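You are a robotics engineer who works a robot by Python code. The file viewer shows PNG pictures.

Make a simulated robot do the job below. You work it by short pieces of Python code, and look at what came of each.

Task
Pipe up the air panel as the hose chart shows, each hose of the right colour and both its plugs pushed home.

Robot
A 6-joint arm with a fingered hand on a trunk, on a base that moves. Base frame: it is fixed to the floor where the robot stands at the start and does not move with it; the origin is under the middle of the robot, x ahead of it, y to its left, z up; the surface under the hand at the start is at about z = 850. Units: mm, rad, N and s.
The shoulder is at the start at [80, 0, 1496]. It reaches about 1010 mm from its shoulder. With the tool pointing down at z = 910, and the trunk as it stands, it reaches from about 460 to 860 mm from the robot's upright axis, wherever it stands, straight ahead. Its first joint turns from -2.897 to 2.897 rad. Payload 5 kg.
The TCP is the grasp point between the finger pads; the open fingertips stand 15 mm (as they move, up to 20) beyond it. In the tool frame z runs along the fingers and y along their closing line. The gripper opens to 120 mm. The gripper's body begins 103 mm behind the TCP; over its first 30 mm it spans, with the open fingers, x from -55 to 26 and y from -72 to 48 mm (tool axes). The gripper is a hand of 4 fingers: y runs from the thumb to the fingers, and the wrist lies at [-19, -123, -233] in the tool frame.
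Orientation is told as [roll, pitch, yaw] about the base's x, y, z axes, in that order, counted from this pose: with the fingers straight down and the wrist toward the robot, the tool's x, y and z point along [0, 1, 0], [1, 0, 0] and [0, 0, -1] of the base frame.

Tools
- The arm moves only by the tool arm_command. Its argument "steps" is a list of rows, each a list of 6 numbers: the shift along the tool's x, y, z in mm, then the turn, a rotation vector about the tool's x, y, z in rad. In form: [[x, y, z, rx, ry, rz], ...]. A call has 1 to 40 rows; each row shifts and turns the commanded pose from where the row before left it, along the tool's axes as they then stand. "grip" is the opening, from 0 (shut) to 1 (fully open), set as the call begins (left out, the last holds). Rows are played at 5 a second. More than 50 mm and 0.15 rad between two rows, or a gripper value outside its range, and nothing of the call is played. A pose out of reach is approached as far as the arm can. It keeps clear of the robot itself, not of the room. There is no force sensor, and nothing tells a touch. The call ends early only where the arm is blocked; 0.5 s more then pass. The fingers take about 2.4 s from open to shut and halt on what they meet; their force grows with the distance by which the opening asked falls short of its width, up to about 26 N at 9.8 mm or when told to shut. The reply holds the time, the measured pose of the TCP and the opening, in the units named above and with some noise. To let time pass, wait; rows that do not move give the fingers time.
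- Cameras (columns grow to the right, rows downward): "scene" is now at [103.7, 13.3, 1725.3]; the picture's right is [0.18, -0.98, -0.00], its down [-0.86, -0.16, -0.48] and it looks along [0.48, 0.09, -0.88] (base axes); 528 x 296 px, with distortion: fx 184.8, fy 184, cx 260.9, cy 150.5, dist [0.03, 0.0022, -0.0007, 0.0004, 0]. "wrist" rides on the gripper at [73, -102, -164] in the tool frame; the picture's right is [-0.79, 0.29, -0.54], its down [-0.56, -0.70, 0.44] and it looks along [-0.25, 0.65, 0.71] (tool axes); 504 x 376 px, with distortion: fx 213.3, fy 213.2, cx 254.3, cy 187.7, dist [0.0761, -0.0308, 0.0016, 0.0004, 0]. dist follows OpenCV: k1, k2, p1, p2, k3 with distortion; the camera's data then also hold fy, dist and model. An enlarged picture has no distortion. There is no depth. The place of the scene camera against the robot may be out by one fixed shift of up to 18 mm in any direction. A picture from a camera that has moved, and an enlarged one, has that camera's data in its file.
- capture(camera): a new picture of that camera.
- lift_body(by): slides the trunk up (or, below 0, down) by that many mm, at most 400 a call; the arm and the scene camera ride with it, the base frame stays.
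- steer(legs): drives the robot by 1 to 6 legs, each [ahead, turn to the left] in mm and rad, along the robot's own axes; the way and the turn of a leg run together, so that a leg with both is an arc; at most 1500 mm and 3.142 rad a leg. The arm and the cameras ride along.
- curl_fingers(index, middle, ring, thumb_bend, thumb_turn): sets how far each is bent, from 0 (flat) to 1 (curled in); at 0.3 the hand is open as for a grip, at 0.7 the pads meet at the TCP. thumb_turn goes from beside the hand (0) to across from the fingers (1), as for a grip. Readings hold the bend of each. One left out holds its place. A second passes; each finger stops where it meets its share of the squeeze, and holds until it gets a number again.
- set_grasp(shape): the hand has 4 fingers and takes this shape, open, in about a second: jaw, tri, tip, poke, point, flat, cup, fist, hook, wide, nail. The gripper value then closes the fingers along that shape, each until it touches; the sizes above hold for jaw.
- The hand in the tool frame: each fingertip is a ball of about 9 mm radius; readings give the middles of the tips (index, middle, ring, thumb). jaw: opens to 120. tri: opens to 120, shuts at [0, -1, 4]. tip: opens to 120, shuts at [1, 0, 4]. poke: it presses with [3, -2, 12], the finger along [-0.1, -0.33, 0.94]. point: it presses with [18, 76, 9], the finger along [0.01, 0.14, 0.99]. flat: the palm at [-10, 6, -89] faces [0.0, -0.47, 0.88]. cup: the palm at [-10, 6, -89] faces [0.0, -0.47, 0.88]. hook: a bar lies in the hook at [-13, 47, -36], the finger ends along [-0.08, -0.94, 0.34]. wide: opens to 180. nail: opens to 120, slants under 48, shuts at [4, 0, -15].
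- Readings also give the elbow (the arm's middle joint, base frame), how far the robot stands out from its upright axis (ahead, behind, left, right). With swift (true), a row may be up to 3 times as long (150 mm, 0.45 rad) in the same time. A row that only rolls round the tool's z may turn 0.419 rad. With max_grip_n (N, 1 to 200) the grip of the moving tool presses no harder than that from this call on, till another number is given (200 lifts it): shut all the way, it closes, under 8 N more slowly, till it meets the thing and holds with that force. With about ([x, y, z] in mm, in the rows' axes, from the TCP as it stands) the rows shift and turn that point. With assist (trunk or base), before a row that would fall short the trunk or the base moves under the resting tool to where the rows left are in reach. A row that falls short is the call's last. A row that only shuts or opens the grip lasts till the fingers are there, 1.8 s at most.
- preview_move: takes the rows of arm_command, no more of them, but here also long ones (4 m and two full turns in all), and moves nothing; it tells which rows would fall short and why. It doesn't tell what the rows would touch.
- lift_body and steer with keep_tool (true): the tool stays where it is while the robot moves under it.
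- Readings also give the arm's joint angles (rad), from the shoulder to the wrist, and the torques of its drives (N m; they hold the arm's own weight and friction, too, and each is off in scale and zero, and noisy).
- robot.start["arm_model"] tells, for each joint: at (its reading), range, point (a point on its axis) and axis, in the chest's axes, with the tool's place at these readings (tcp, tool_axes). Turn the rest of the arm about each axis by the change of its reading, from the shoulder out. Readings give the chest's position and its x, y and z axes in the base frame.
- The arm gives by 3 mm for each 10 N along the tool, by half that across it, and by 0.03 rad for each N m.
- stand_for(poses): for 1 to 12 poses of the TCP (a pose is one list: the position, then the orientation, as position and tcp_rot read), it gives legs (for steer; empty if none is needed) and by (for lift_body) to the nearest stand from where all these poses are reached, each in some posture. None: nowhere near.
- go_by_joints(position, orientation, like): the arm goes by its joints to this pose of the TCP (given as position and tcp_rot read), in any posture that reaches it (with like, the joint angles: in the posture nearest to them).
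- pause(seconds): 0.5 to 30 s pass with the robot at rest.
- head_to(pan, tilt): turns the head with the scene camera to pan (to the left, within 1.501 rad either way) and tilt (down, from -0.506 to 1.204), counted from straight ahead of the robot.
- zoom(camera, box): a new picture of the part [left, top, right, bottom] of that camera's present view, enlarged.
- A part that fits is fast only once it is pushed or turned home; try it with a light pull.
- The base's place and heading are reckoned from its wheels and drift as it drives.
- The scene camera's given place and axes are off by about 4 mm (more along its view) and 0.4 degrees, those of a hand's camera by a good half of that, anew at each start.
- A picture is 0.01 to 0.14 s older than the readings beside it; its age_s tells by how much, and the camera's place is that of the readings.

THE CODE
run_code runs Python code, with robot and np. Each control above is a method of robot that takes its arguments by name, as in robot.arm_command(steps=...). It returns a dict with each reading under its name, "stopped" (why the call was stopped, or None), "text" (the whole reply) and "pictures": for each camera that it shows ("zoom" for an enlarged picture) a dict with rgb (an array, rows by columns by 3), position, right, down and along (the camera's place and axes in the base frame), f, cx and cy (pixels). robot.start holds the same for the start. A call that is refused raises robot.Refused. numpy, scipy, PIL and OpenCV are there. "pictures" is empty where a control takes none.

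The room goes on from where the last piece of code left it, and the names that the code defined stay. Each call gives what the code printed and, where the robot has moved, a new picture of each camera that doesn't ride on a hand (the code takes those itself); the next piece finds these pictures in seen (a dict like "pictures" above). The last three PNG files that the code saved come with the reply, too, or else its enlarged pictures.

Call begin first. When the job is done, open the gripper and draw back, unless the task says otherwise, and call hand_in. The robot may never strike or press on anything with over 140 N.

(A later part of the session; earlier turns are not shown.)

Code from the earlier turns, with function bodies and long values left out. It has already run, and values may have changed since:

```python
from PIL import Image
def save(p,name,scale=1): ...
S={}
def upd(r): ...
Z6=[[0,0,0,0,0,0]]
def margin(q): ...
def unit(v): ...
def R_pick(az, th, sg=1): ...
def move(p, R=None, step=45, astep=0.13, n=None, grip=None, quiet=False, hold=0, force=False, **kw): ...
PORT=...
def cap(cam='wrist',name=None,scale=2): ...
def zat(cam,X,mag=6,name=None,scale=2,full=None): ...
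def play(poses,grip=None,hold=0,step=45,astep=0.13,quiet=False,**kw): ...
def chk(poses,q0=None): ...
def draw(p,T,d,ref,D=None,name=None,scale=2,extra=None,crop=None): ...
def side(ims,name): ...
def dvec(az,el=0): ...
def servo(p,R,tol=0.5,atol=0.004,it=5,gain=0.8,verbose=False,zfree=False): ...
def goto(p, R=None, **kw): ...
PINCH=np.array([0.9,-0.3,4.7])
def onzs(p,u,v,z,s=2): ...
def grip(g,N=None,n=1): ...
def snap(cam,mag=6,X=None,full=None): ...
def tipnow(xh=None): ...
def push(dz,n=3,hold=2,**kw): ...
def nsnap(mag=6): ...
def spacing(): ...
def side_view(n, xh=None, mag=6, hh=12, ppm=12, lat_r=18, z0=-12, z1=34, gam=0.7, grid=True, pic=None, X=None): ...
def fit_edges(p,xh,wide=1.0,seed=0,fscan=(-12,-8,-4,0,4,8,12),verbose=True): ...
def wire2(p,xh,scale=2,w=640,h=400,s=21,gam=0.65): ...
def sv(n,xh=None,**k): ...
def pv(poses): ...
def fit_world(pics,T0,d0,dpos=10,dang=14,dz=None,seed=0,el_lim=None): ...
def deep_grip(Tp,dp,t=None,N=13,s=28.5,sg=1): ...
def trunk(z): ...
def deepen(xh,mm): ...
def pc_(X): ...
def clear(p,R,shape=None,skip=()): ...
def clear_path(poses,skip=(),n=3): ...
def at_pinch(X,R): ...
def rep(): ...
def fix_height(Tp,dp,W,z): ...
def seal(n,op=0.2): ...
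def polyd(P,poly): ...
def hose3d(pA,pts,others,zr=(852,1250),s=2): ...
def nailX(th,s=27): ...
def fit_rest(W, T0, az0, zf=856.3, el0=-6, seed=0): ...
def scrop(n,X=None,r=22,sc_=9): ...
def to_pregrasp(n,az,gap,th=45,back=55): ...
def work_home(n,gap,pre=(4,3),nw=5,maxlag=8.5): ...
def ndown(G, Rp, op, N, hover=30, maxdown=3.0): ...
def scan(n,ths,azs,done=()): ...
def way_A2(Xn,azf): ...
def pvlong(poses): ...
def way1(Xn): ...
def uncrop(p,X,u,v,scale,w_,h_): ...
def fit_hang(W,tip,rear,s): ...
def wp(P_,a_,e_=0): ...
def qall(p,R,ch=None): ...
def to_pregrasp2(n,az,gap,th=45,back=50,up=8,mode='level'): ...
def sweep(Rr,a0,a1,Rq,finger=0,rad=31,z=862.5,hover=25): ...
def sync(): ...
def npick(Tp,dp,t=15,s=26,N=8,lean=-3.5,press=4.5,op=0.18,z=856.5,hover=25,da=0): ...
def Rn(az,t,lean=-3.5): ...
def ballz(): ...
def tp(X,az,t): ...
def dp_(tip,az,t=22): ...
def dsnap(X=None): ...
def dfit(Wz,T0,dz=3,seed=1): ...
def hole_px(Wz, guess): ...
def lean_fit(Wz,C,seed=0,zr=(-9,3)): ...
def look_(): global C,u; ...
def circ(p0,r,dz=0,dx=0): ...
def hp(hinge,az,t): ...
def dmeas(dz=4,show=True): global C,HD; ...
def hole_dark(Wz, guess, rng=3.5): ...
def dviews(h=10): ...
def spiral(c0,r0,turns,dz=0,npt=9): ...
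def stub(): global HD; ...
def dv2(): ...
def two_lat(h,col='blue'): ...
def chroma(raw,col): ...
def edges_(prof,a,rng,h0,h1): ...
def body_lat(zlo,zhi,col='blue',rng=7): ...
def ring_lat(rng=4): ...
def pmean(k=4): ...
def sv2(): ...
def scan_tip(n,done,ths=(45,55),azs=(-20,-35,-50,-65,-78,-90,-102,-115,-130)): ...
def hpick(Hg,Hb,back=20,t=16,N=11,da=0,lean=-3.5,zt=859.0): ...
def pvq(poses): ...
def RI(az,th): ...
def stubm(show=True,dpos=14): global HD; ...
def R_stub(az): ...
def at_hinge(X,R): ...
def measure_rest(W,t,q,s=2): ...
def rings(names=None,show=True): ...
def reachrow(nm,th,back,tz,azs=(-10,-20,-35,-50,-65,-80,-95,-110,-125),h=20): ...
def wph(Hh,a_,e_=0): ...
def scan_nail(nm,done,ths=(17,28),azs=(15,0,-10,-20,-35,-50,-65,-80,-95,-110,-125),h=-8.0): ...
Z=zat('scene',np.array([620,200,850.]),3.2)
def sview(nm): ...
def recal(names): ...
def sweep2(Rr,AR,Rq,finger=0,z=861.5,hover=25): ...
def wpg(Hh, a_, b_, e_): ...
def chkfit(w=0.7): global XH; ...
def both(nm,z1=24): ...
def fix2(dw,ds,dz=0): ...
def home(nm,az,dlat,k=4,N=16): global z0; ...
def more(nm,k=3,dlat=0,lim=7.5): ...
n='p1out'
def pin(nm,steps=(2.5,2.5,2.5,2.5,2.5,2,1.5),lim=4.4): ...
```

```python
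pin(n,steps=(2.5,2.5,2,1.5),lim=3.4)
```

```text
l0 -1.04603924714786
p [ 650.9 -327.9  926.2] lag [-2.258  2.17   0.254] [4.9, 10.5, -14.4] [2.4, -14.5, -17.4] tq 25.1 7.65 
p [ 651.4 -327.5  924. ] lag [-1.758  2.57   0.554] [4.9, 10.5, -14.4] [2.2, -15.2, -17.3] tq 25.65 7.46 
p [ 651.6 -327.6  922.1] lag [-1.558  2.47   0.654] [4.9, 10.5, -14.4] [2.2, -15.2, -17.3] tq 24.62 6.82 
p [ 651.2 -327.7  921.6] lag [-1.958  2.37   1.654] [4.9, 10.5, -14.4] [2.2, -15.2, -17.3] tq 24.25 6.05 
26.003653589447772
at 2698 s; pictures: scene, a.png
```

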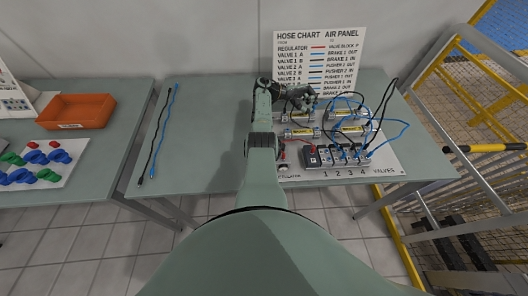

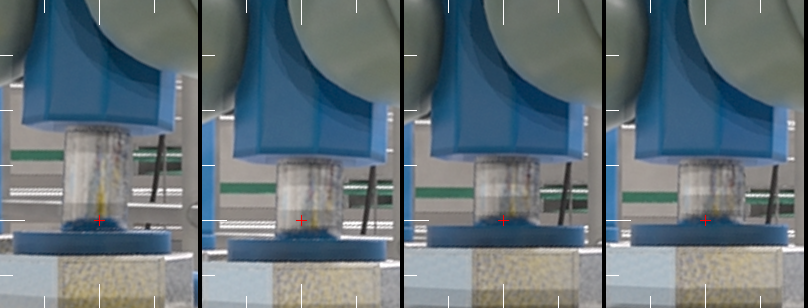

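```python
push(-2.5,n=2,hold=1); grip(0.2,None,0); ims=[sv(n,None,z1=36)]
az=-132; to_pregrasp2(n,np.radians(az),5.8,th=45,back=45); grip(0.2,16,0)
def preview_grip(nm):
    a=sv(nm,None,z1=42,lat_r=26,ppm=9); keep=dict(S['sv']); Zs=zat('scene',PORT[nm]+[0,0,20],6); b=side_view(nm,None,z1=50,z0=-12,ppm=8,lat_r=28,pic=Zs,gam=0.6); S['sv']=keep; return [a,b]
side(ims+preview_grip(n),'a.png'); print(pmean(3)+S['R']@PINCH-PORT[n])
```

```text
p [ 651.1 -327.7  921.9] lag [-2.058  2.37  -0.546] [4.9, 10.5, -14.4] [2.2, -15.2, -17.3] tq 25.78 7.29 
grip 0.2 w 26.6 [3.7, 21.9, -15.4] [2.8, -23.2, -16.2]
(14.3, 'port p1in', 12) [(21.4, 'p1', 3), (19.8, 'p1', 0), (12.5, 'p1', 0)]
5 ok
grip 0.2 w 23.4 [1.6, 14.1, 3.3] [0.5, -15.4, 1.7]
servo left [-0.116 -0.424 -0.478] [ 0.     0.001 -0.003] its 1
grip 0.2 w 24.2 [2.2, 21.2, 4.9] [0.2, -22.4, 3.0]
[ 0.219  0.222 22.177]
at 2711 s; pictures: scene, a.png
```

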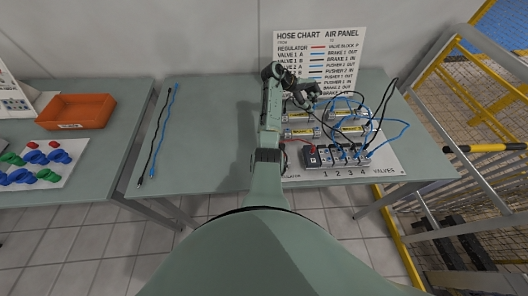

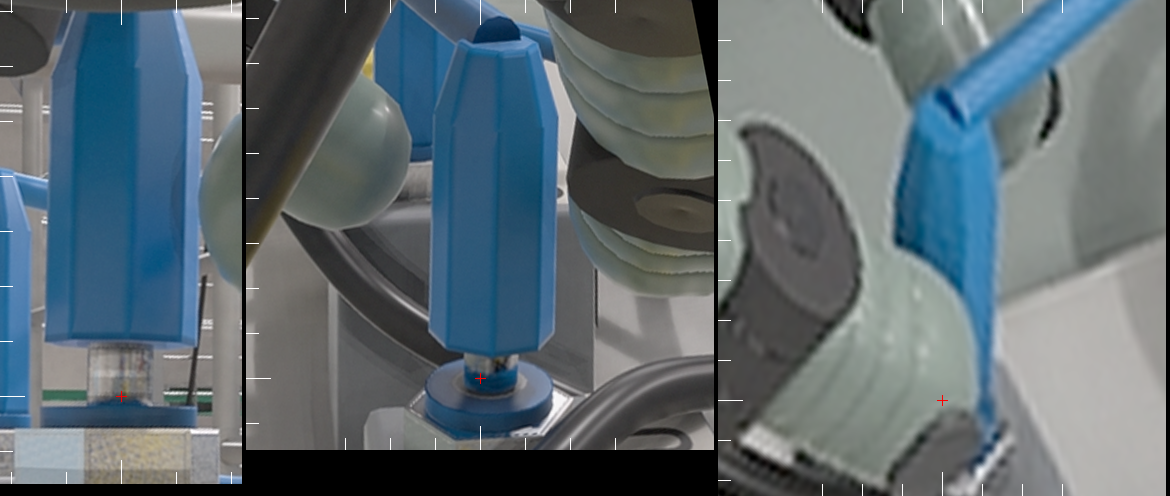

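```python
move(S['pc']-dvec(np.radians(az))*0.5,quiet=True); home(n,az,0.6)
```

```text
grip 0 w 6.3 [2.2, 12.3, 5.1] [1.0, -14.6, 3.1]
spacing 27.0
p [ 657.9 -316.8  932.7] lag [-2.058  1.037  0.875] [2.2, 12.3, 5.1] [0.5, -14.4, 2.9] tq 23.45 7.9 
p [ 658.9 -316.9  931.2] lag [-1.058  0.937  2.375] [2.2, 12.3, 5.1] [0.5, -14.4, 2.9] tq 21.01 6.25 
p [ 657.8 -317.   931.7] lag [-0.976  0.296  4.375] [2.1, 13.7, 4.8] [-0.6, -12.6, 3.2] tq 18.59 5.15 
p [ 656.5 -316.8  930.4] lag [-2.276  0.496  4.575] [2.1, 13.7, 4.8] [-0.6, -12.6, 3.2] tq 19.0 5.59 
p [ 658.6 -316.9  928.7] lag [-0.176  0.396  4.375] [2.1, 13.7, 4.8] [-0.6, -12.6, 3.2] tq 18.99 4.9 
p [ 659.8 -316.5  926.9] lag [1.024 0.796 4.075] [2.1, 13.7, 4.8] [-0.6, -12.6, 3.2] tq 20.19 6.1 
travel 6.3 26.486600385855482
at 2726 s; pictures: scene, a.png
```

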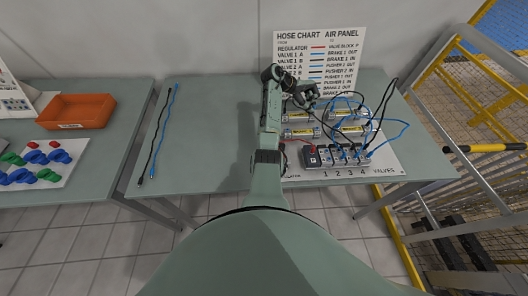

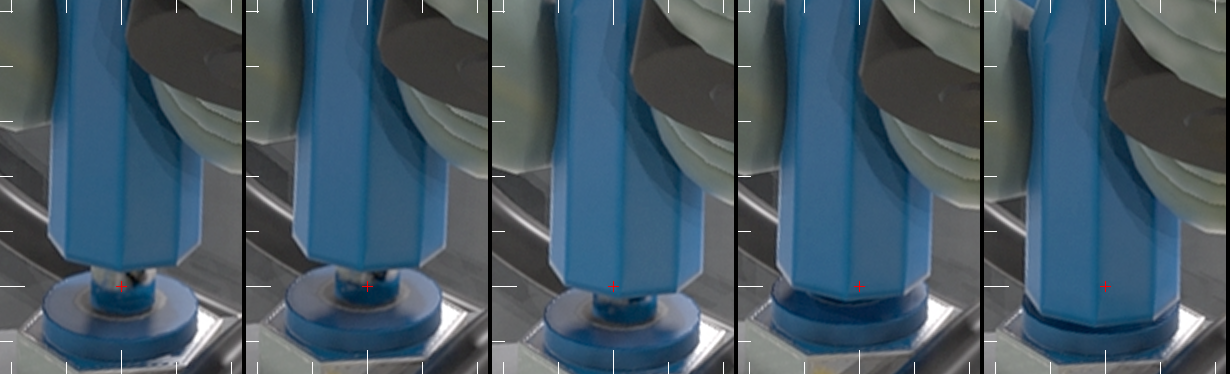

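```python
more(n,3,0,lim=6.5)
```

```text
p [ 658.9 -318.   926.9] lag [ 0.124 -0.704  5.575] [2.1, 13.7, 4.8] [-1.3, -13.3, 3.8] tq 19.56 4.97 
p [ 658.9 -316.9  926.3] lag [0.124 0.396 6.475] [2.1, 13.7, 4.8] [-1.3, -13.3, 3.8] tq 17.58 3.31 
p [ 659.  -316.6  925.8] lag [0.224 0.696 7.475] [2.1, 13.7, 4.8] [-1.5, -12.6, 4.2] tq 16.85 4.32 
travel 7.4 26.55202440493003
at 2732 s; pictures: scene, a.png
```

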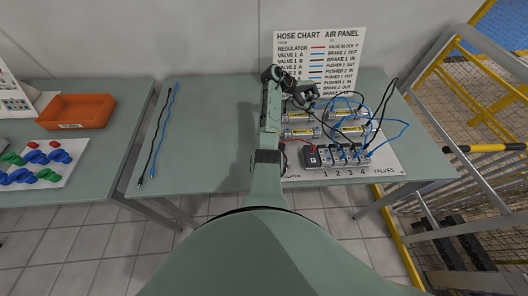

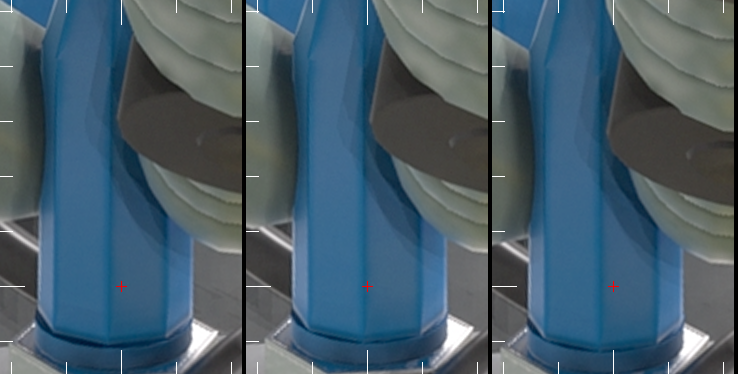

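```python
ims=seal(n); side(ims,'a.png'); z=S['Rc'][:,2]; move(S['pc']-z*35,step=8,quiet=True); move(S['pc']+[0,0,110],step=20,quiet=True)
trunk(1480); sync(); S['Rc']=S['R'].copy()
poses=[(np.array([600,0,1080.]),RI(-110,70)),(np.array([520,200,1020.]),Rn(110,10))]; print(clear_path(poses),chk(poses)[0])
if pv(poses): play(poses,step=35,astep=0.12)
save(zat('scene',np.array([560,-300,920.]),3.6),'b.png',2)
```

```text
p [ 659.1 -316.4  926.5] lag [ 0.324  0.896 -1.3  ] [2.1, 13.7, 4.8] [-0.7, -12.5, 2.6] tq 25.44 8.08 
p [ 658.3 -316.6  926.5] lag [-0.476  0.696 -3.8  ] [2.1, 13.7, 4.8] [0.8, -13.5, 2.6] tq 27.92 10.55 
p [ 658.3 -316.6  926.2] lag [-0.476  0.696 -2.6  ] [2.1, 13.7, 4.8] [0.8, -13.5, 2.6] tq 26.29 8.68 
p [ 658.7 -316.8  926.4] lag [-0.076  0.496  4.6  ] [2.1, 13.7, 4.8] [-1.2, -13.4, 3.2] tq 18.52 4.93 
p [ 658.6 -316.9  926.9] lag [-0.176  0.396  1.   ] [2.1, 13.7, 4.8] [-1.2, -13.4, 3.2] tq 22.59 6.95 
grip 0.2 w 24.0 [1.3, 22.3, 5.0] [0.4, -22.8, 3.5]
trunk [-40.0, 3.0, 1479.9] tool off [-1.188 -0.19  -3.317] None
(97.3, 'chart', 11) 0.23773578003176632
at [ 519.1  200.9 1017.3] err [-0.9  0.9 -2.7] [ 0.     0.    -0.002] w 24.6 q [-0.243, 0.103, 0.0, 2.061, 0.192, -1.463, 0.021]
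at 2748 s; pictures: scene, a.png, b.png
```

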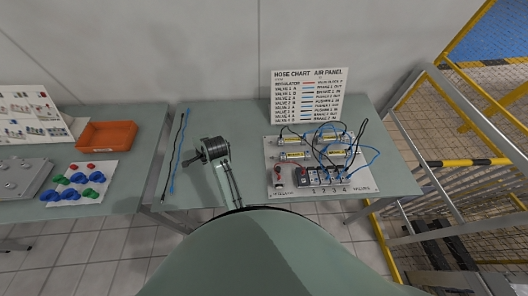

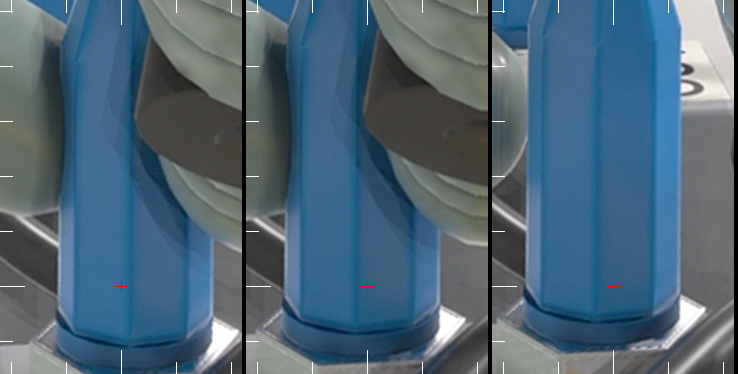

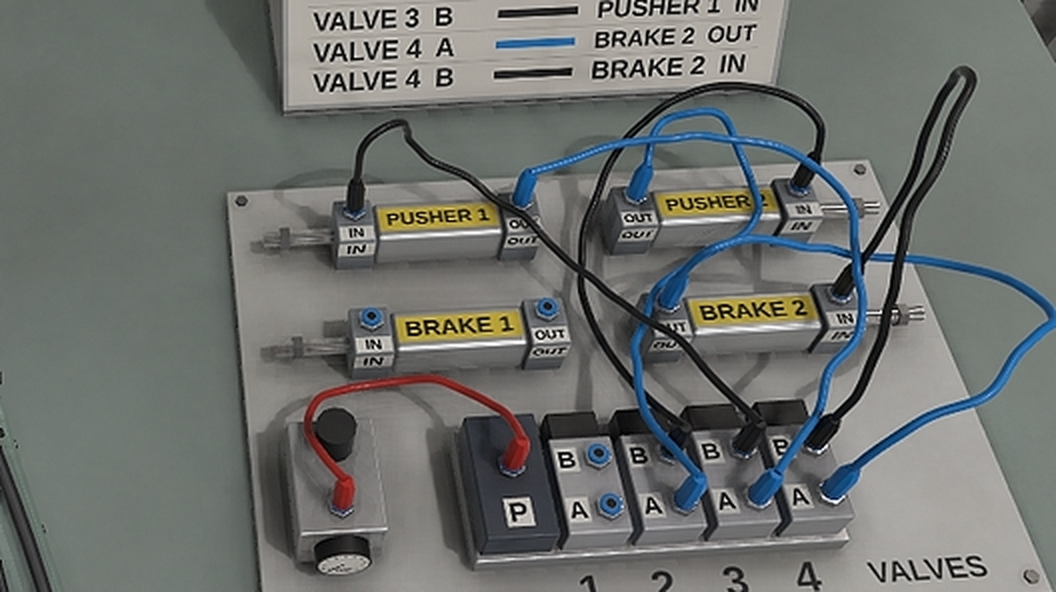

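```python
upd(robot.set_grasp(shape='poke')); Rq=R_pick(np.radians(150),np.radians(3)); q_=(np.array([520,370,960.]),Rq); print(chk([q_]))
play([q_],step=30,astep=0.12,hold=3,quiet=True); W=snap('wrist',2,np.array([490,390,855.])); save(W,'a.png',2)
```

```text
(np.float64(0.5634360403656218), array([-0.488,  0.35 ,  0.   ,  1.573,  0.363, -1.383, -0.498]))
at 2752 s; pictures: scene, a.png
```

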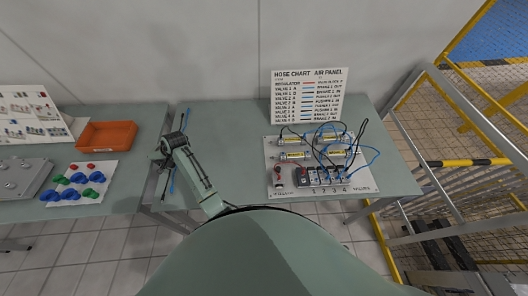

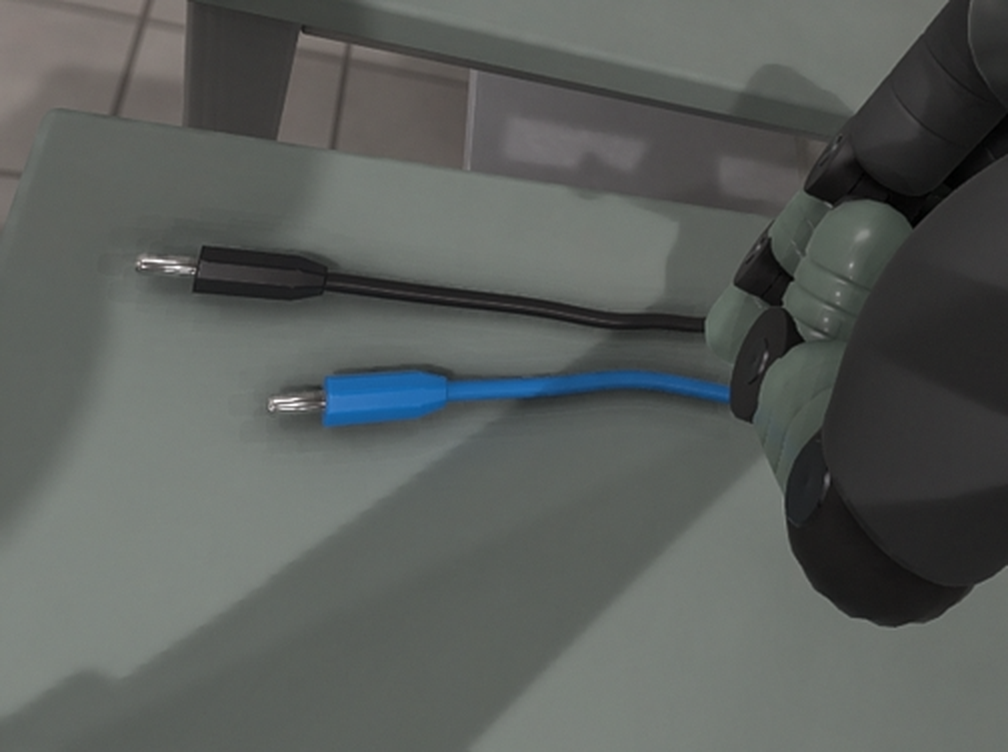

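```python
B=onzs(W,415,394,856); K=onzs(W,415,293,853.5); print(B,K,onzs(W,266,404,856),onzs(W,136,264,856))
def drag(pts,Rq,finger=0,z=861.0,hover=25,step=8):
    ft=np.array(S['r']['fingertips'][finger]); P=lambda X,h=0: (np.r_[np.array(X,float)[:2],z+h]-Rq@ft)
    goto(P(pts[0],hover),Rq,step=18,hold=1,quiet=True); goto(P(pts[0],12),Rq,step=8,hold=1,quiet=True); servo(P(pts[0],12),Rq,tol=1.2,atol=.02,it=2); goto(P(pts[0]),Rq,step=4,hold=1,quiet=True); rep()
    off=S['pc']-S['p']; play([(P(X)+off,S['Rc']) for X in pts[1:]],step=step,hold=1,quiet=True); rep()
    move(S['pc']+[0,0,25],step=8,quiet=True)
m=B+unit(K-B)*18.5; Rq=R_pick(np.radians(150),np.radians(0)); drag([m,m+[8,-55,0],m+[22,-110,0]],Rq)
move(S['pc']+[20,-30,65],step=20,hold=1,quiet=True); W=snap('wrist',2,np.array([490,290,855.])); save(W,'a.png',2)
```

```text
[466.897 387.337 856.   ] [466.634 419.182 853.5  ] [428.975 385.728 856.   ] [394.894 424.148 856.   ]
servo left [-1.087  0.386  0.3  ] [ 0.001 -0.004  0.002] its 1
[469.6 403.7 866.4] lag [ 1.772  0.173 -0.62 ] [3.6, -0.7, 4.5] [7.6, -3.4, -48.5] 17.02 11.04
[490.9 295.4 866.2] lag [0.46  0.987 0.08 ] [4.5, 0.9, 4.2] [7.6, -3.4, -48.5] 15.31 9.9
at 2762 s; pictures: scene, a.png
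```

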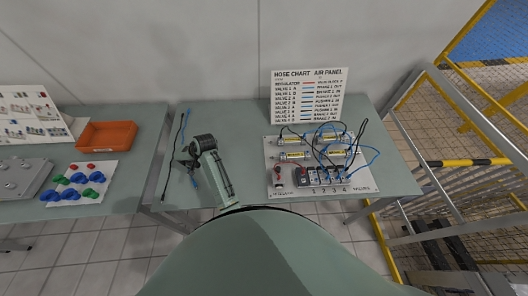

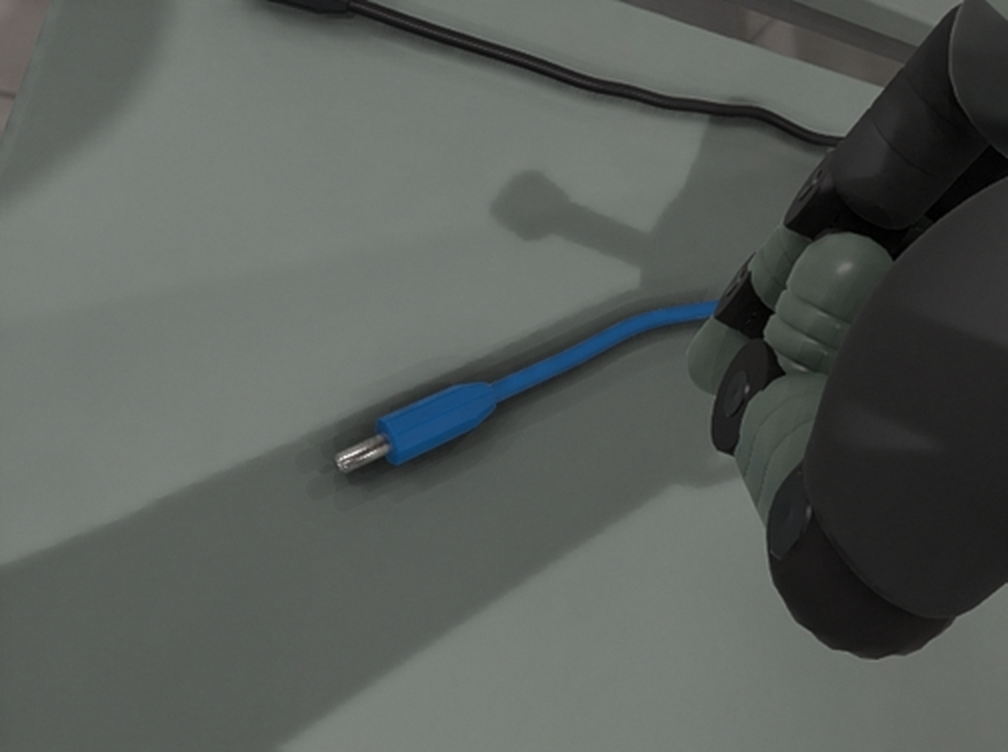

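```python
trunk(1540); sync(); S['Rc']=S['R'].copy()
Rp=Rn(180,12); q_=(np.array([505,410,935.]),Rp); print(chk([q_]))
play([q_],step=30,astep=0.12,hold=1,quiet=True); upd(robot.set_grasp(shape='nail')); grip(0.13,11,0)
W=snap('wrist',2.2,np.array([440,420,855.])); save(W,'a.png',2)
```

```text
trunk [-39.5, 3.1, 1537.2] tool off [ 2.96   1.487 -2.42 ] None
(np.float64(0.6435580074990879), array([-0.457,  0.594,  0.   ,  0.883,  0.731, -1.347, -1.145]))
grip 0.13 w 16.6 [3.3, 17.3, -15.4] [3.1, -19.9, -16.5]
at 2769 s; pictures: scene, a.png
```

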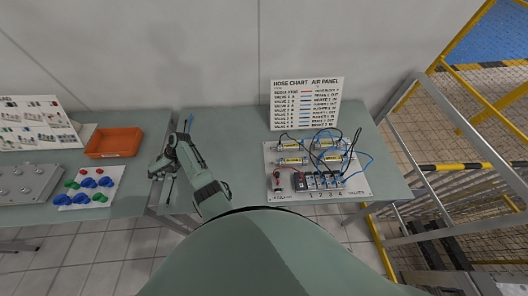

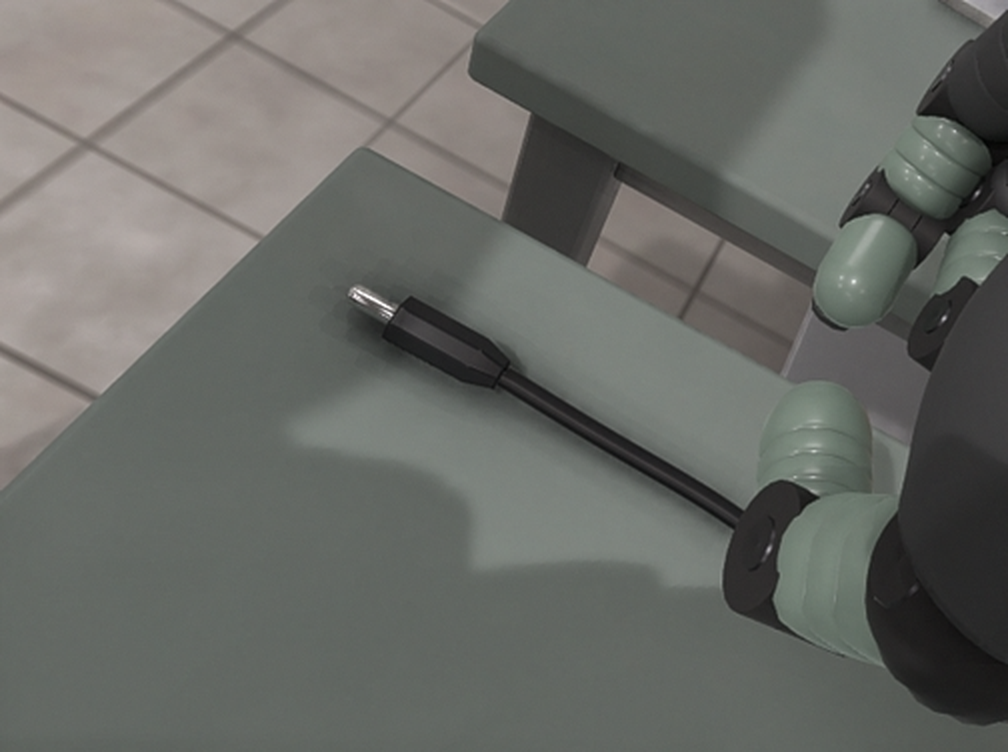

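```python
Hg=onzs(W,505,375,855); Hb=onzs(W,720,510,853.5); print(Hg,Hb); EG=[onzs(W,360,150,850),onzs(W,100,398,850)]; print(EG)
azh,ims=hpick(Hg,Hb,back=40,t=12,N=11); side(ims,'a.png')
```

```text
[441.779 423.297 855.   ] [510.76  414.905 853.5  ]
[array([369.673, 471.503, 850.   ]), array([363.05 , 377.887, 850.   ])]
pinch [481.5 418.5 855. ] az 173
grip 0.13 w 16.7 [3.3, 17.3, -15.4] [2.8, -17.7, -17.3]
servo left [0.639 0.507 0.496] [0.002 0.004 0.004] its 1
down [1.861 0.293 2.004] lag 2.7 (free 0.7) tips z [861.656 859.231]
grip 0 w 0.0 [5.3, 6.5, -12.6] [2.7, -10.6, -16.2]
spacing 17.7
lifted, spacing 19.2
at 2782 s; pictures: scene, a.png
```

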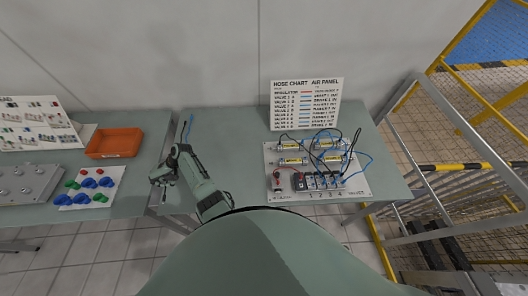

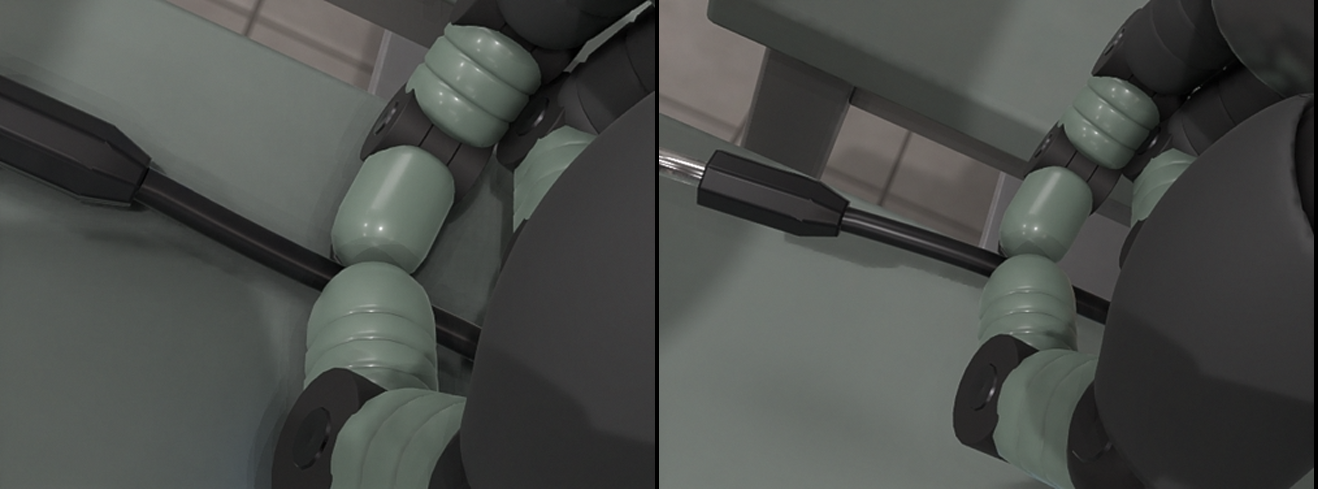

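```python
poses=[at_pinch((403,408,915),Rn(175,10)),at_pinch((403,408,874),Rn(175,8))]; print(clear_path(poses),chk(poses)[0])
def setdown():
    for i in range(6):
        if ballz().min()<862.6: break
        move(S['pc']+[0,0,-min(4,ballz().min()-861.8)],hold=1,quiet=True)
    print(ballz()); grip(0.16,9,1); move(S['pc']+[0,0,20],step=6,quiet=True)
if pv(poses):
    play(poses,step=10,astep=0.06,hold=2,quiet=True); setdown()
    move(S['pc']+[-5,0,25],step=15,hold=1,quiet=True); upd(robot.set_grasp(shape='tip')); grip(0.26,15,1)
    T0=np.array([319,415,850.]); d0=dvec(np.radians(175),np.radians(-8)); Wa=snap('wrist',4,T0-d0*23)
    R_=R_pick(np.radians(175),np.radians(36)); move(np.array([385,412,885.]),R_,step=15,hold=2,quiet=True); Wb=snap('wrist',4,T0-d0*23)
    Tp,dp,ims=fit_world([Wa,Wb],T0,d0); side(ims,'a.png')
```

```text
(12.4, 'table', 4) 0.7404828798246232
[862.5 864.4]
grip 0.16 w 18.8 [3.6, 18.7, -14.8] [3.7, -18.6, -16.7]
grip 0.26 w 29.8 [0.6, 24.2, 5.8] [0.4, -24.9, 3.7]
T [316.932 416.118 848.473] az 176.5 el -3.3 score 253.8 shift [-0.1  1.3]
at 2797 s; pictures: scene, a.png
```

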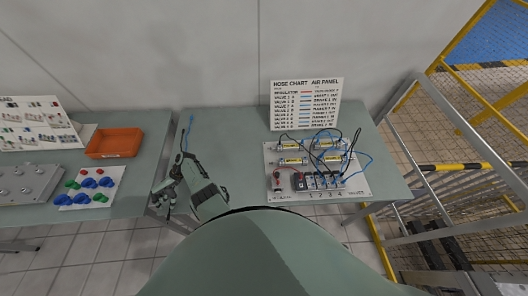

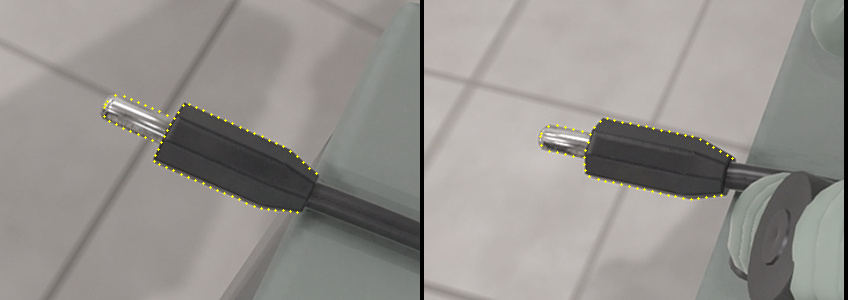

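```python
Tq=fix_height(Tp,dp,Wb,850.6); print(Tq)
XH,H=deep_grip(Tq,dp,N=15,s=29); side([wire2(H,XH,1.8,560,400,gam=0.5)],'a.png'); n='B1'
for az_ in (5,0,-5,-10,-15,-65,-75,-85): print(az_,clear(*wp(PORT[n]+[0,0,-14],az_,0),skip=(n,))[:2])
```

```text
[317.093 415.875 848.963]
tilt 34 theta 37.3
servo left [-0.718 -0.862 -0.349] [0.    0.    0.001] its 1
servo left [-0.018 -1.162  0.251] [-0.001  0.    -0.001] its 1
grip 0 w 10.9 [2.1, 11.4, 4.3] [-0.3, -13.5, 2.4]
spacing 25.1
tip [26.3 -2.3 15.6] th,yaw,roll [ 34.7  -2.6 -21.6] facing -12.7 s 27.9 off [ 2.5  0.  -3.6] k -2.6 | alt 65.5@-12.7 64.5@-13.9 64.4@-14.1 64.3@-13.8 64.2@-13.8 64.2@-13.8
5 [(1.4, 'port A2', 5), (4.0, 'port B2', 4)]
0 [(1.4, 'port A2', 5), (6.2, 'port B2', 4)]
-5 [(1.5, 'port A2', 5), (8.6, 'port B2', 4)]
-10 [(3.2, 'port A2', 5), (7.9, 'port P', 2)]
-15 [(3.0, 'port P', 2), (6.2, 'port A2', 5)]
-65 [(10.1, 'valves', 0), (11.2, 'port P', 2)]
-75 [(10.1, 'valves', 0), (13.5, 'port P', 11)]
-85 [(10.1, 'valves', 0), (13.4, 'port A1', 3)]
at 2805 s; pictures: scene, a.png
```

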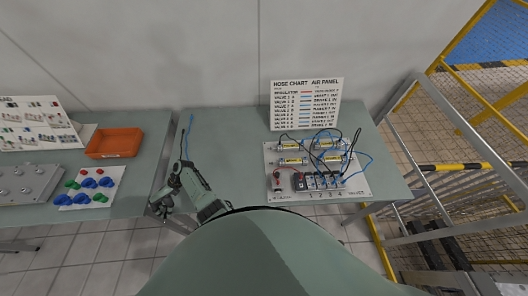

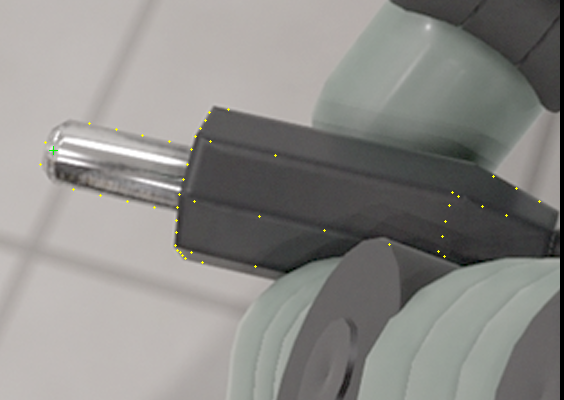

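```python
XH=deepen(XH,3.0); move(S['pc']+[10,-5,20],step=10,quiet=True); trunk(1500); sync(); S['Rc']=S['R'].copy()
r=upd(robot.steer(legs=[[-150,0]],keep_tool=True)); print(r['robot x, y, heading'],r['stopped'],spacing()); sync(); S['Rc']=S['R'].copy()
recal(['b1in','b1out','B1','A1'])
Wp=[((360,380,915),-3,-3,78),((345,250,960),5,12,68),((325,80,1020),18,35,62),((325,-100,1075),22,55,60),((375,-255,1075),15,70,52),((425,-305,1030),0,76,25)]
poses=[wpg(*w) for w in Wp]+[wp(PORT[n]+[0,0,45],-10,0)]
for i in range(1,len(poses)+1): print(i,clear(*poses[i-1])[0],chk(poses[:i]))
```

```text
trunk [-41.2, 4.4, 1500.7] tool off [-1.128  2.722  1.032] None
[-125.5, 2.3, 0.011] None 25.08744706023313
{'b1in': [-0.7, 0.2], 'b1out': [0.3, -0.0], 'B1': [0.3, -0.4], 'A1': [0.3, -0.5]}
drift [0.144 0.162]
1 (55.3, 'table', 3) (np.float64(0.47313403010374366), array([-0.447,  0.429,  0.   ,  1.175,  0.748, -1.534, -0.882]))
2 (96.5, 'table', 0) (np.float64(0.10895122469912488), array([-0.306,  0.279,  0.   ,  1.611,  0.616, -1.898, -1.09 ]))
3 (152.9, 'table', 0) (np.float64(-0.31196681125668135), array([-0.049,  0.208,  0.   ,  1.952,  0.491, -2.319, -1.588]))
4 (145.2, 'port reg', 3) (np.float64(-0.4902783148346237), array([ 0.292,  0.237,  0.   ,  2.14 ,  0.209, -2.497, -2.303]))
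5 (114.9, 'port P', 0) (np.float64(-0.4902783148346237), array([ 0.66 ,  0.287,  0.   ,  2.018,  0.311, -2.166, -2.707]))
6 (58.8, 'port P', 1) (np.float64(-0.4902783148346237), array([ 0.889,  0.29 ,  0.   ,  1.681,  0.793, -1.763, -2.663]))
7 (40.7, 'port B2', 3) (np.float64(-0.4902783148346237), array([ 0.985,  0.3  ,  0.   ,  1.418,  1.132, -1.619, -2.571]))
at 2809 s; pictures: scene, a.png
```

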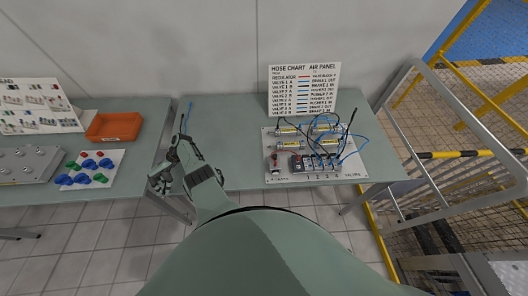

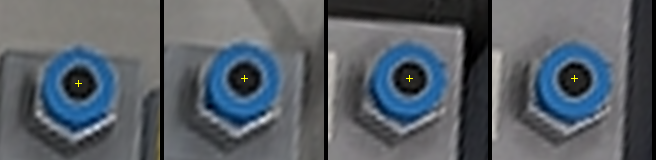

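```python
for Hh,b_ in (((350,250,950),12),((345,80,1000),35),((345,-100,1060),55),((385,-255,1060),70),((425,-305,1025),76)):
    row=[]
    for a_ in (-40,-20,0):
        for e_ in (25,40,55):
            qs=qall(*wpg(Hh,a_,b_,e_)); row.append('%d/%d:%s'%(a_,e_,'%.2f'%margin(qs[0]) if qs else '--'))
    print(Hh,' '.join(row))
```

```text
(350, 250, 950) -40/25:0.62 -40/40:0.38 -40/55:0.18 -20/25:0.57 -20/40:0.50 -20/55:0.25 0/25:0.57 0/40:0.52 0/55:0.28
(345, 80, 1000) -40/25:0.36 -40/40:0.38 -40/55:0.14 -20/25:0.28 -20/40:0.34 -20/55:0.07 0/25:0.33 0/40:0.19 0/55:-0.05
(345, -100, 1060) -40/25:0.17 -40/40:0.19 -40/55:0.26 -20/25:0.17 -20/40:0.16 -20/55:0.21 0/25:0.13 0/40:0.01 0/55:-0.10
(385, -255, 1060) -40/25:0.40 -40/40:0.39 -40/55:0.41 -20/25:0.47 -20/40:0.40 -20/55:0.37 0/25:0.12 0/40:0.12 0/55:0.15
(425, -305, 1025) -40/25:0.64 -40/40:0.63 -40/55:0.64 -20/25:0.49 -20/40:0.43 -20/55:0.39 0/25:0.26 0/40:0.28 0/55:0.24
at 2809 s; pictures: none, as the robot has not moved
```

```python
Wp=[((365,380,915),-5,-3,72),((355,250,955),-18,12,50),((355,80,1000),-22,35,42),((365,-90,1065),-22,55,48)]
poses=[wpg(*w) for w in Wp]; print(clear_path(poses),chk(poses)); ims=[]
if pvlong(poses):
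    for q_ in poses:
        play([q_],step=16,astep=0.06,hold=0,quiet=True); print('%.1f'%spacing())
        H=nsnap(); ims.append(draw(dict(H,rgb=(255*(H['rgb']/255.)**0.55).astype(np.uint8)),None,None,None,scale=0.7))
        if spacing()<22.5: break
    side(ims,'a.png')
save(zat('scene',np.array([580,100,900.]),2.6),'c.png',2)
```

```text
(40.9, 'table', 3) (np.float64(0.20707039234447233), array([ 0.092, -0.107,  0.   ,  2.359, -0.094, -1.695, -1.881]))
7 ok
25.1
25.1
24.3
21.6
at 2820 s; pictures: scene, a.png, c.png
```

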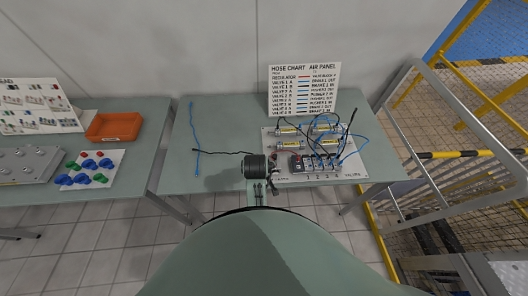

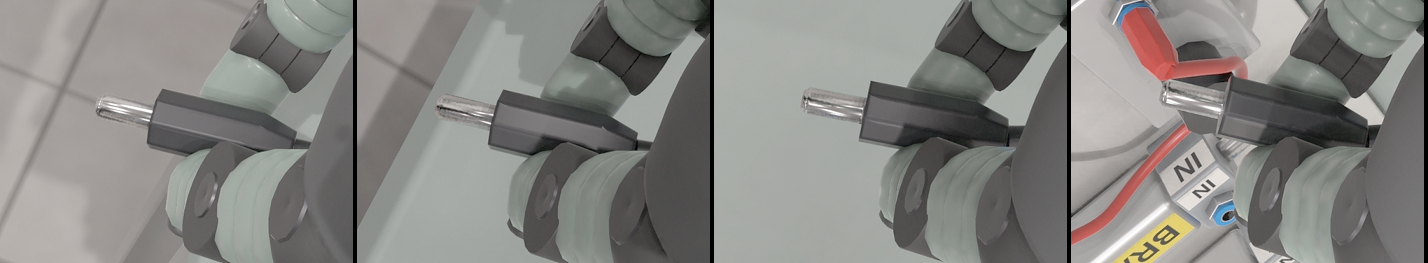

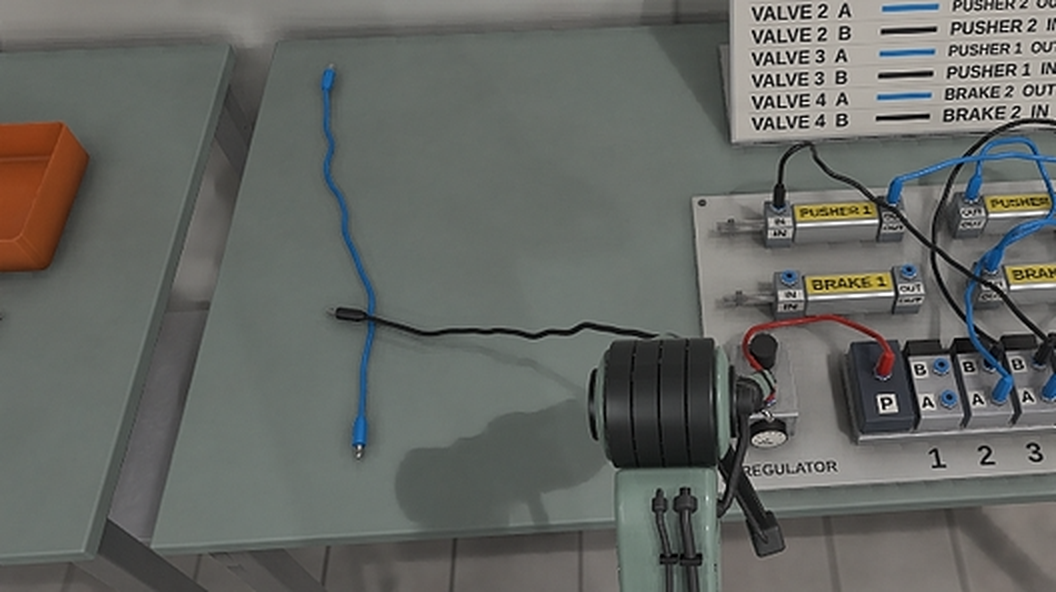

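```python
upd(robot.arm_command(steps=Z6*2)); print(spacing(),S['r']['fingertips'])
H=nsnap(); X2=fit_edges(H,XH,wide=1.2); side([wire2(H,X2,1.8,700,500,gam=0.5)],'a.png')
```

```text
21.58031510427964 [[2.2, 10.5, 3.3], [-11.4, -3.2, -68.9], [-33.4, -5.0, -78.3], [1.1, -11.0, 1.8]]
tip [30.9 -4.   5.8] th,yaw,roll [ 23.4  -8.3 -23.8] facing 0.0 s 28.4 off [ 3.5  0.4 -7.9] k -0.7 | alt 59.8@0.0 59.8@0.1 59.5@1.5 54.3@7.3 54.1@-4.9 52.4@7.0
at 2821 s; pictures: scene, a.png
```

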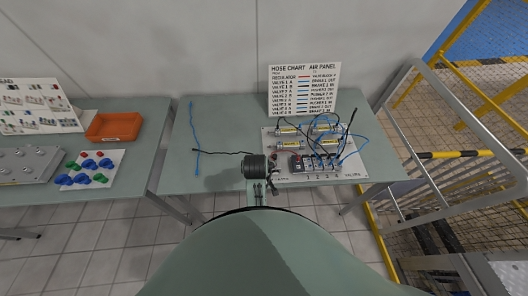

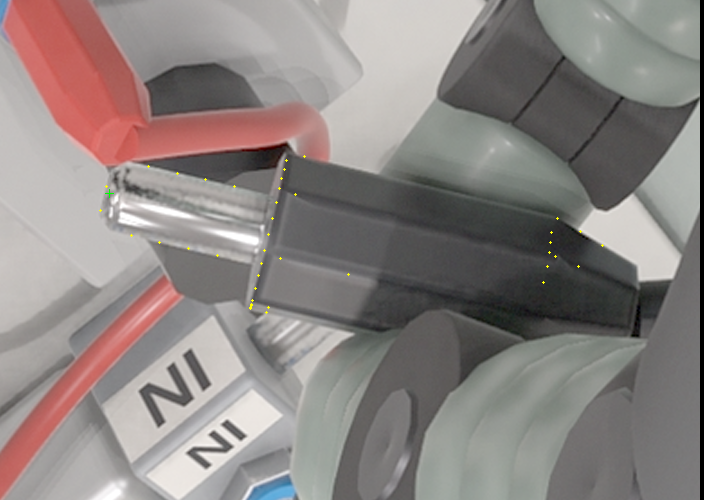

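```python
XH=X2
Wp=[((385,-40,1010),10,58,62),((420,15,930),40,55,78),((428,20,885),48,52,84)]
poses=[wpg(*w) for w in Wp]
for i in range(1,len(poses)+1): print(i,clear(*poses[i-1])[0],chk(poses[:i]))
```

```text
1 (81.4, 'port reg', 3) (np.float64(0.0628180369342437), array([ 0.15 ,  0.056,  0.   ,  2.11 ,  0.199, -1.944, -2.214]))
2 (54.8, 'table', 0) (np.float64(-0.12409903595120353), array([ 0.035,  0.438,  0.   ,  1.309,  0.245, -2.131, -2.193]))
3 (13.6, 'table', 0) (np.float64(-0.12409903595120353), array([ 0.04 ,  0.654,  0.   ,  0.733,  0.259, -1.987, -2.215]))
at 2821 s; pictures: none, as the robot has not moved
```

```python
Wp=[((420,-45,1030),-10,52,52),((490,0,950),10,42,72),((505,10,890),22,32,84)]
poses=[wpg(*w) for w in Wp]
for i in range(1,len(poses)+1): print(i,clear(*poses[i-1])[0],chk(poses[:i]))
if chk(poses)[0]>0.05 and pvlong(poses):
    for q_ in poses:
        play([q_],step=12,astep=0.05,hold=0,quiet=True); print('%.1f'%spacing())
    print(ballz(),tipnow())
H=nsnap(4); Image.fromarray(draw(dict(H,rgb=(255*(H['rgb']/255.)**0.55).astype(np.uint8)),None,None,None,scale=1.3)).save('a.png')
save(zat('scene',np.array([580,150,870.]),3),'c.png',2)
```

```text
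1 (87.5, 'port reg', 3) (np.float64(0.29120544037531415), array([ 0.121, -0.019,  0.   ,  2.172,  0.143, -1.628, -2.007]))
2 (71.0, 'table', 0) (np.float64(0.11083812853344366), array([ 0.037,  0.431,  0.   ,  1.422,  0.179, -1.896, -1.946]))
3 (17.3, 'table', 0) (-9, array([ 0.091,  0.87 ,  0.   ,  0.372,  0.328, -1.684, -1.967]))
at 2821 s; pictures: a.png, c.png
```

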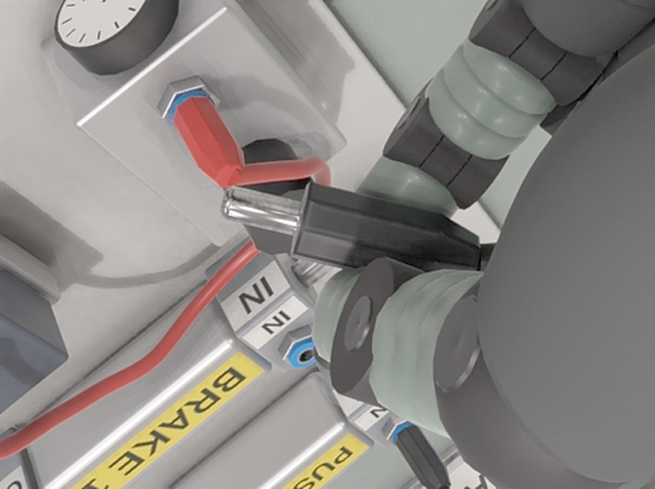

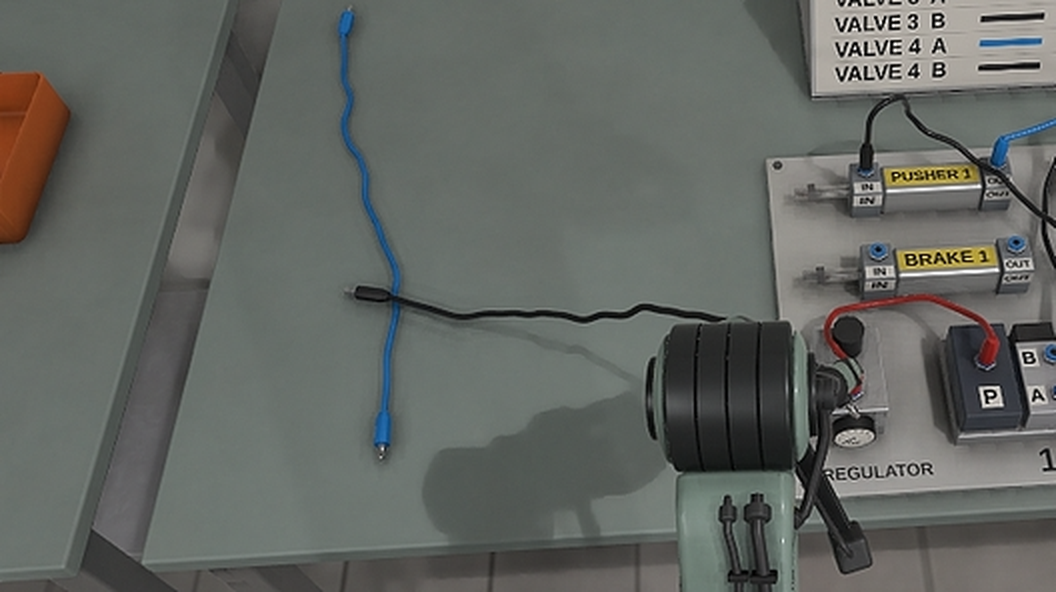

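```python
Wp=[((420,-45,1030),-10,52,52),((470,0,950),5,42,64),((475,10,882),15,35,72)]
poses=[wpg(*w) for w in Wp]
for i in range(1,len(poses)+1): print(i,clear(*poses[i-1])[0],chk(poses[:i]))
if chk(poses)[0]>0.05 and pvlong(poses):
    for q_ in poses:
        play([q_],step=12,astep=0.05,hold=0,quiet=True); print('%.1f'%spacing())
    print(ballz(),tipnow())
    H=nsnap(4); Image.fromarray(draw(dict(H,rgb=(255*(H['rgb']/255.)**0.55).astype(np.uint8)),None,None,None,scale=1.3)).save('a.png')
    save(zat('scene',np.array([580,150,870.]),3),'c.png',2)
```

```text
1 (87.5, 'port reg', 3) (np.float64(0.29120544037531415), array([ 0.121, -0.019,  0.   ,  2.172,  0.143, -1.628, -2.007]))
2 (69.3, 'table', 0) (np.float64(0.19907893434587365), array([ 0.056,  0.281,  0.   ,  1.644,  0.214, -1.808, -1.938]))
3 (4.7, 'table', 0) (np.float64(0.1950667807760902), array([ 0.09 ,  0.465,  0.   ,  1.146,  0.326, -1.783, -1.947]))
4 ok
12.5
12.9
12.9
[866.8 871.3] (array([437.982, -14.857, 870.507]), array([-0.781, -0.541, -0.311]))
at 2827 s; pictures: scene, a.png, c.png
```

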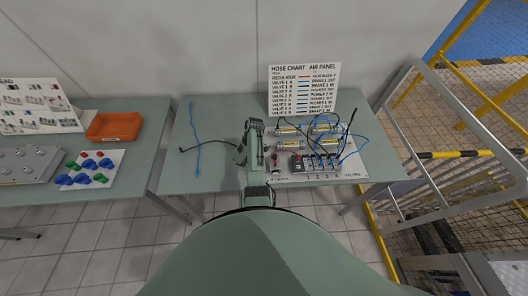

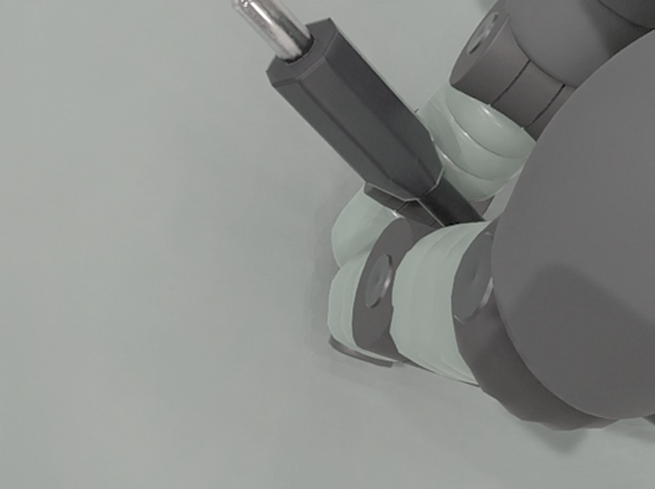

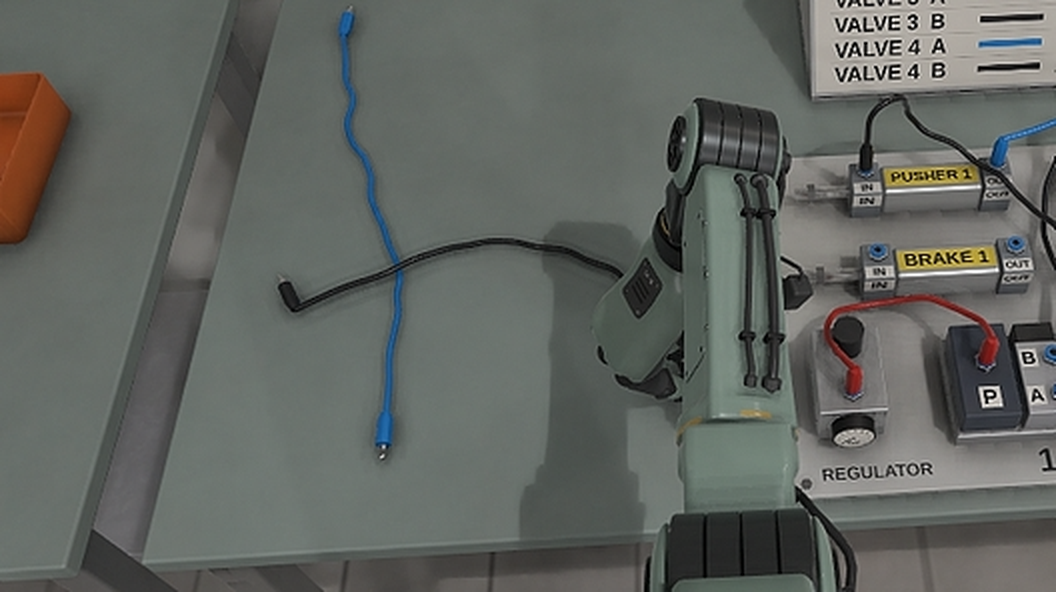

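```python
grip(0.3,15,1); move(S['pc']+[0,0,40],step=8,quiet=True); move(S['pc']+[-20,-30,90],step=20,quiet=True)
Z=zat('scene',np.array([580,220,850.]),3.2); save(Z,'c.png',2); cap('wrist','b.png',1.5)
```

```text
grip 0.3 w 36.1 [0.5, 26.3, 4.8] [-0.3, -28.3, 3.2]
Traceback (most recent call last):
  File "code546", line 1, in <module>
    grip(0.3,15,1); move(S['pc']+[0,0,40],step=8,quiet=True); move(S['pc']+[-20,-30,90],step=20,quiet=True)
                                                              ~~~~^^^^^^^^^^^^^^^^^^^^^^^^^^^^^^^^^^^^^^^^^
  File "code8", line 17, in move
    if m<0.01 and not force: raise RuntimeError('path margin %.2f q=%s'%(m,q))
                             ^^^^^^^^^^^^^^^^^^^^^^^^^^^^^^^^^^^^^^^^^^^^^^^^^
RuntimeError: path margin -0.16 q=[ 0.15   0.465  0.     1.529  0.373 -2.163 -1.864]
at 2831 s; pictures: scene
```

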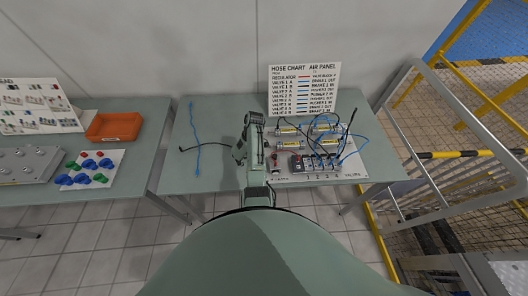

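```python
move(np.array([480,-10,1000.]),Rn(150,10),step=20,astep=0.08,quiet=True)
Z=zat('scene',np.array([580,220,850.]),3.2); save(Z,'c.png',2); Wf=cap('wrist','b.png',2)
```

```text
at 2834 s; pictures: scene, c.png, b.png
```

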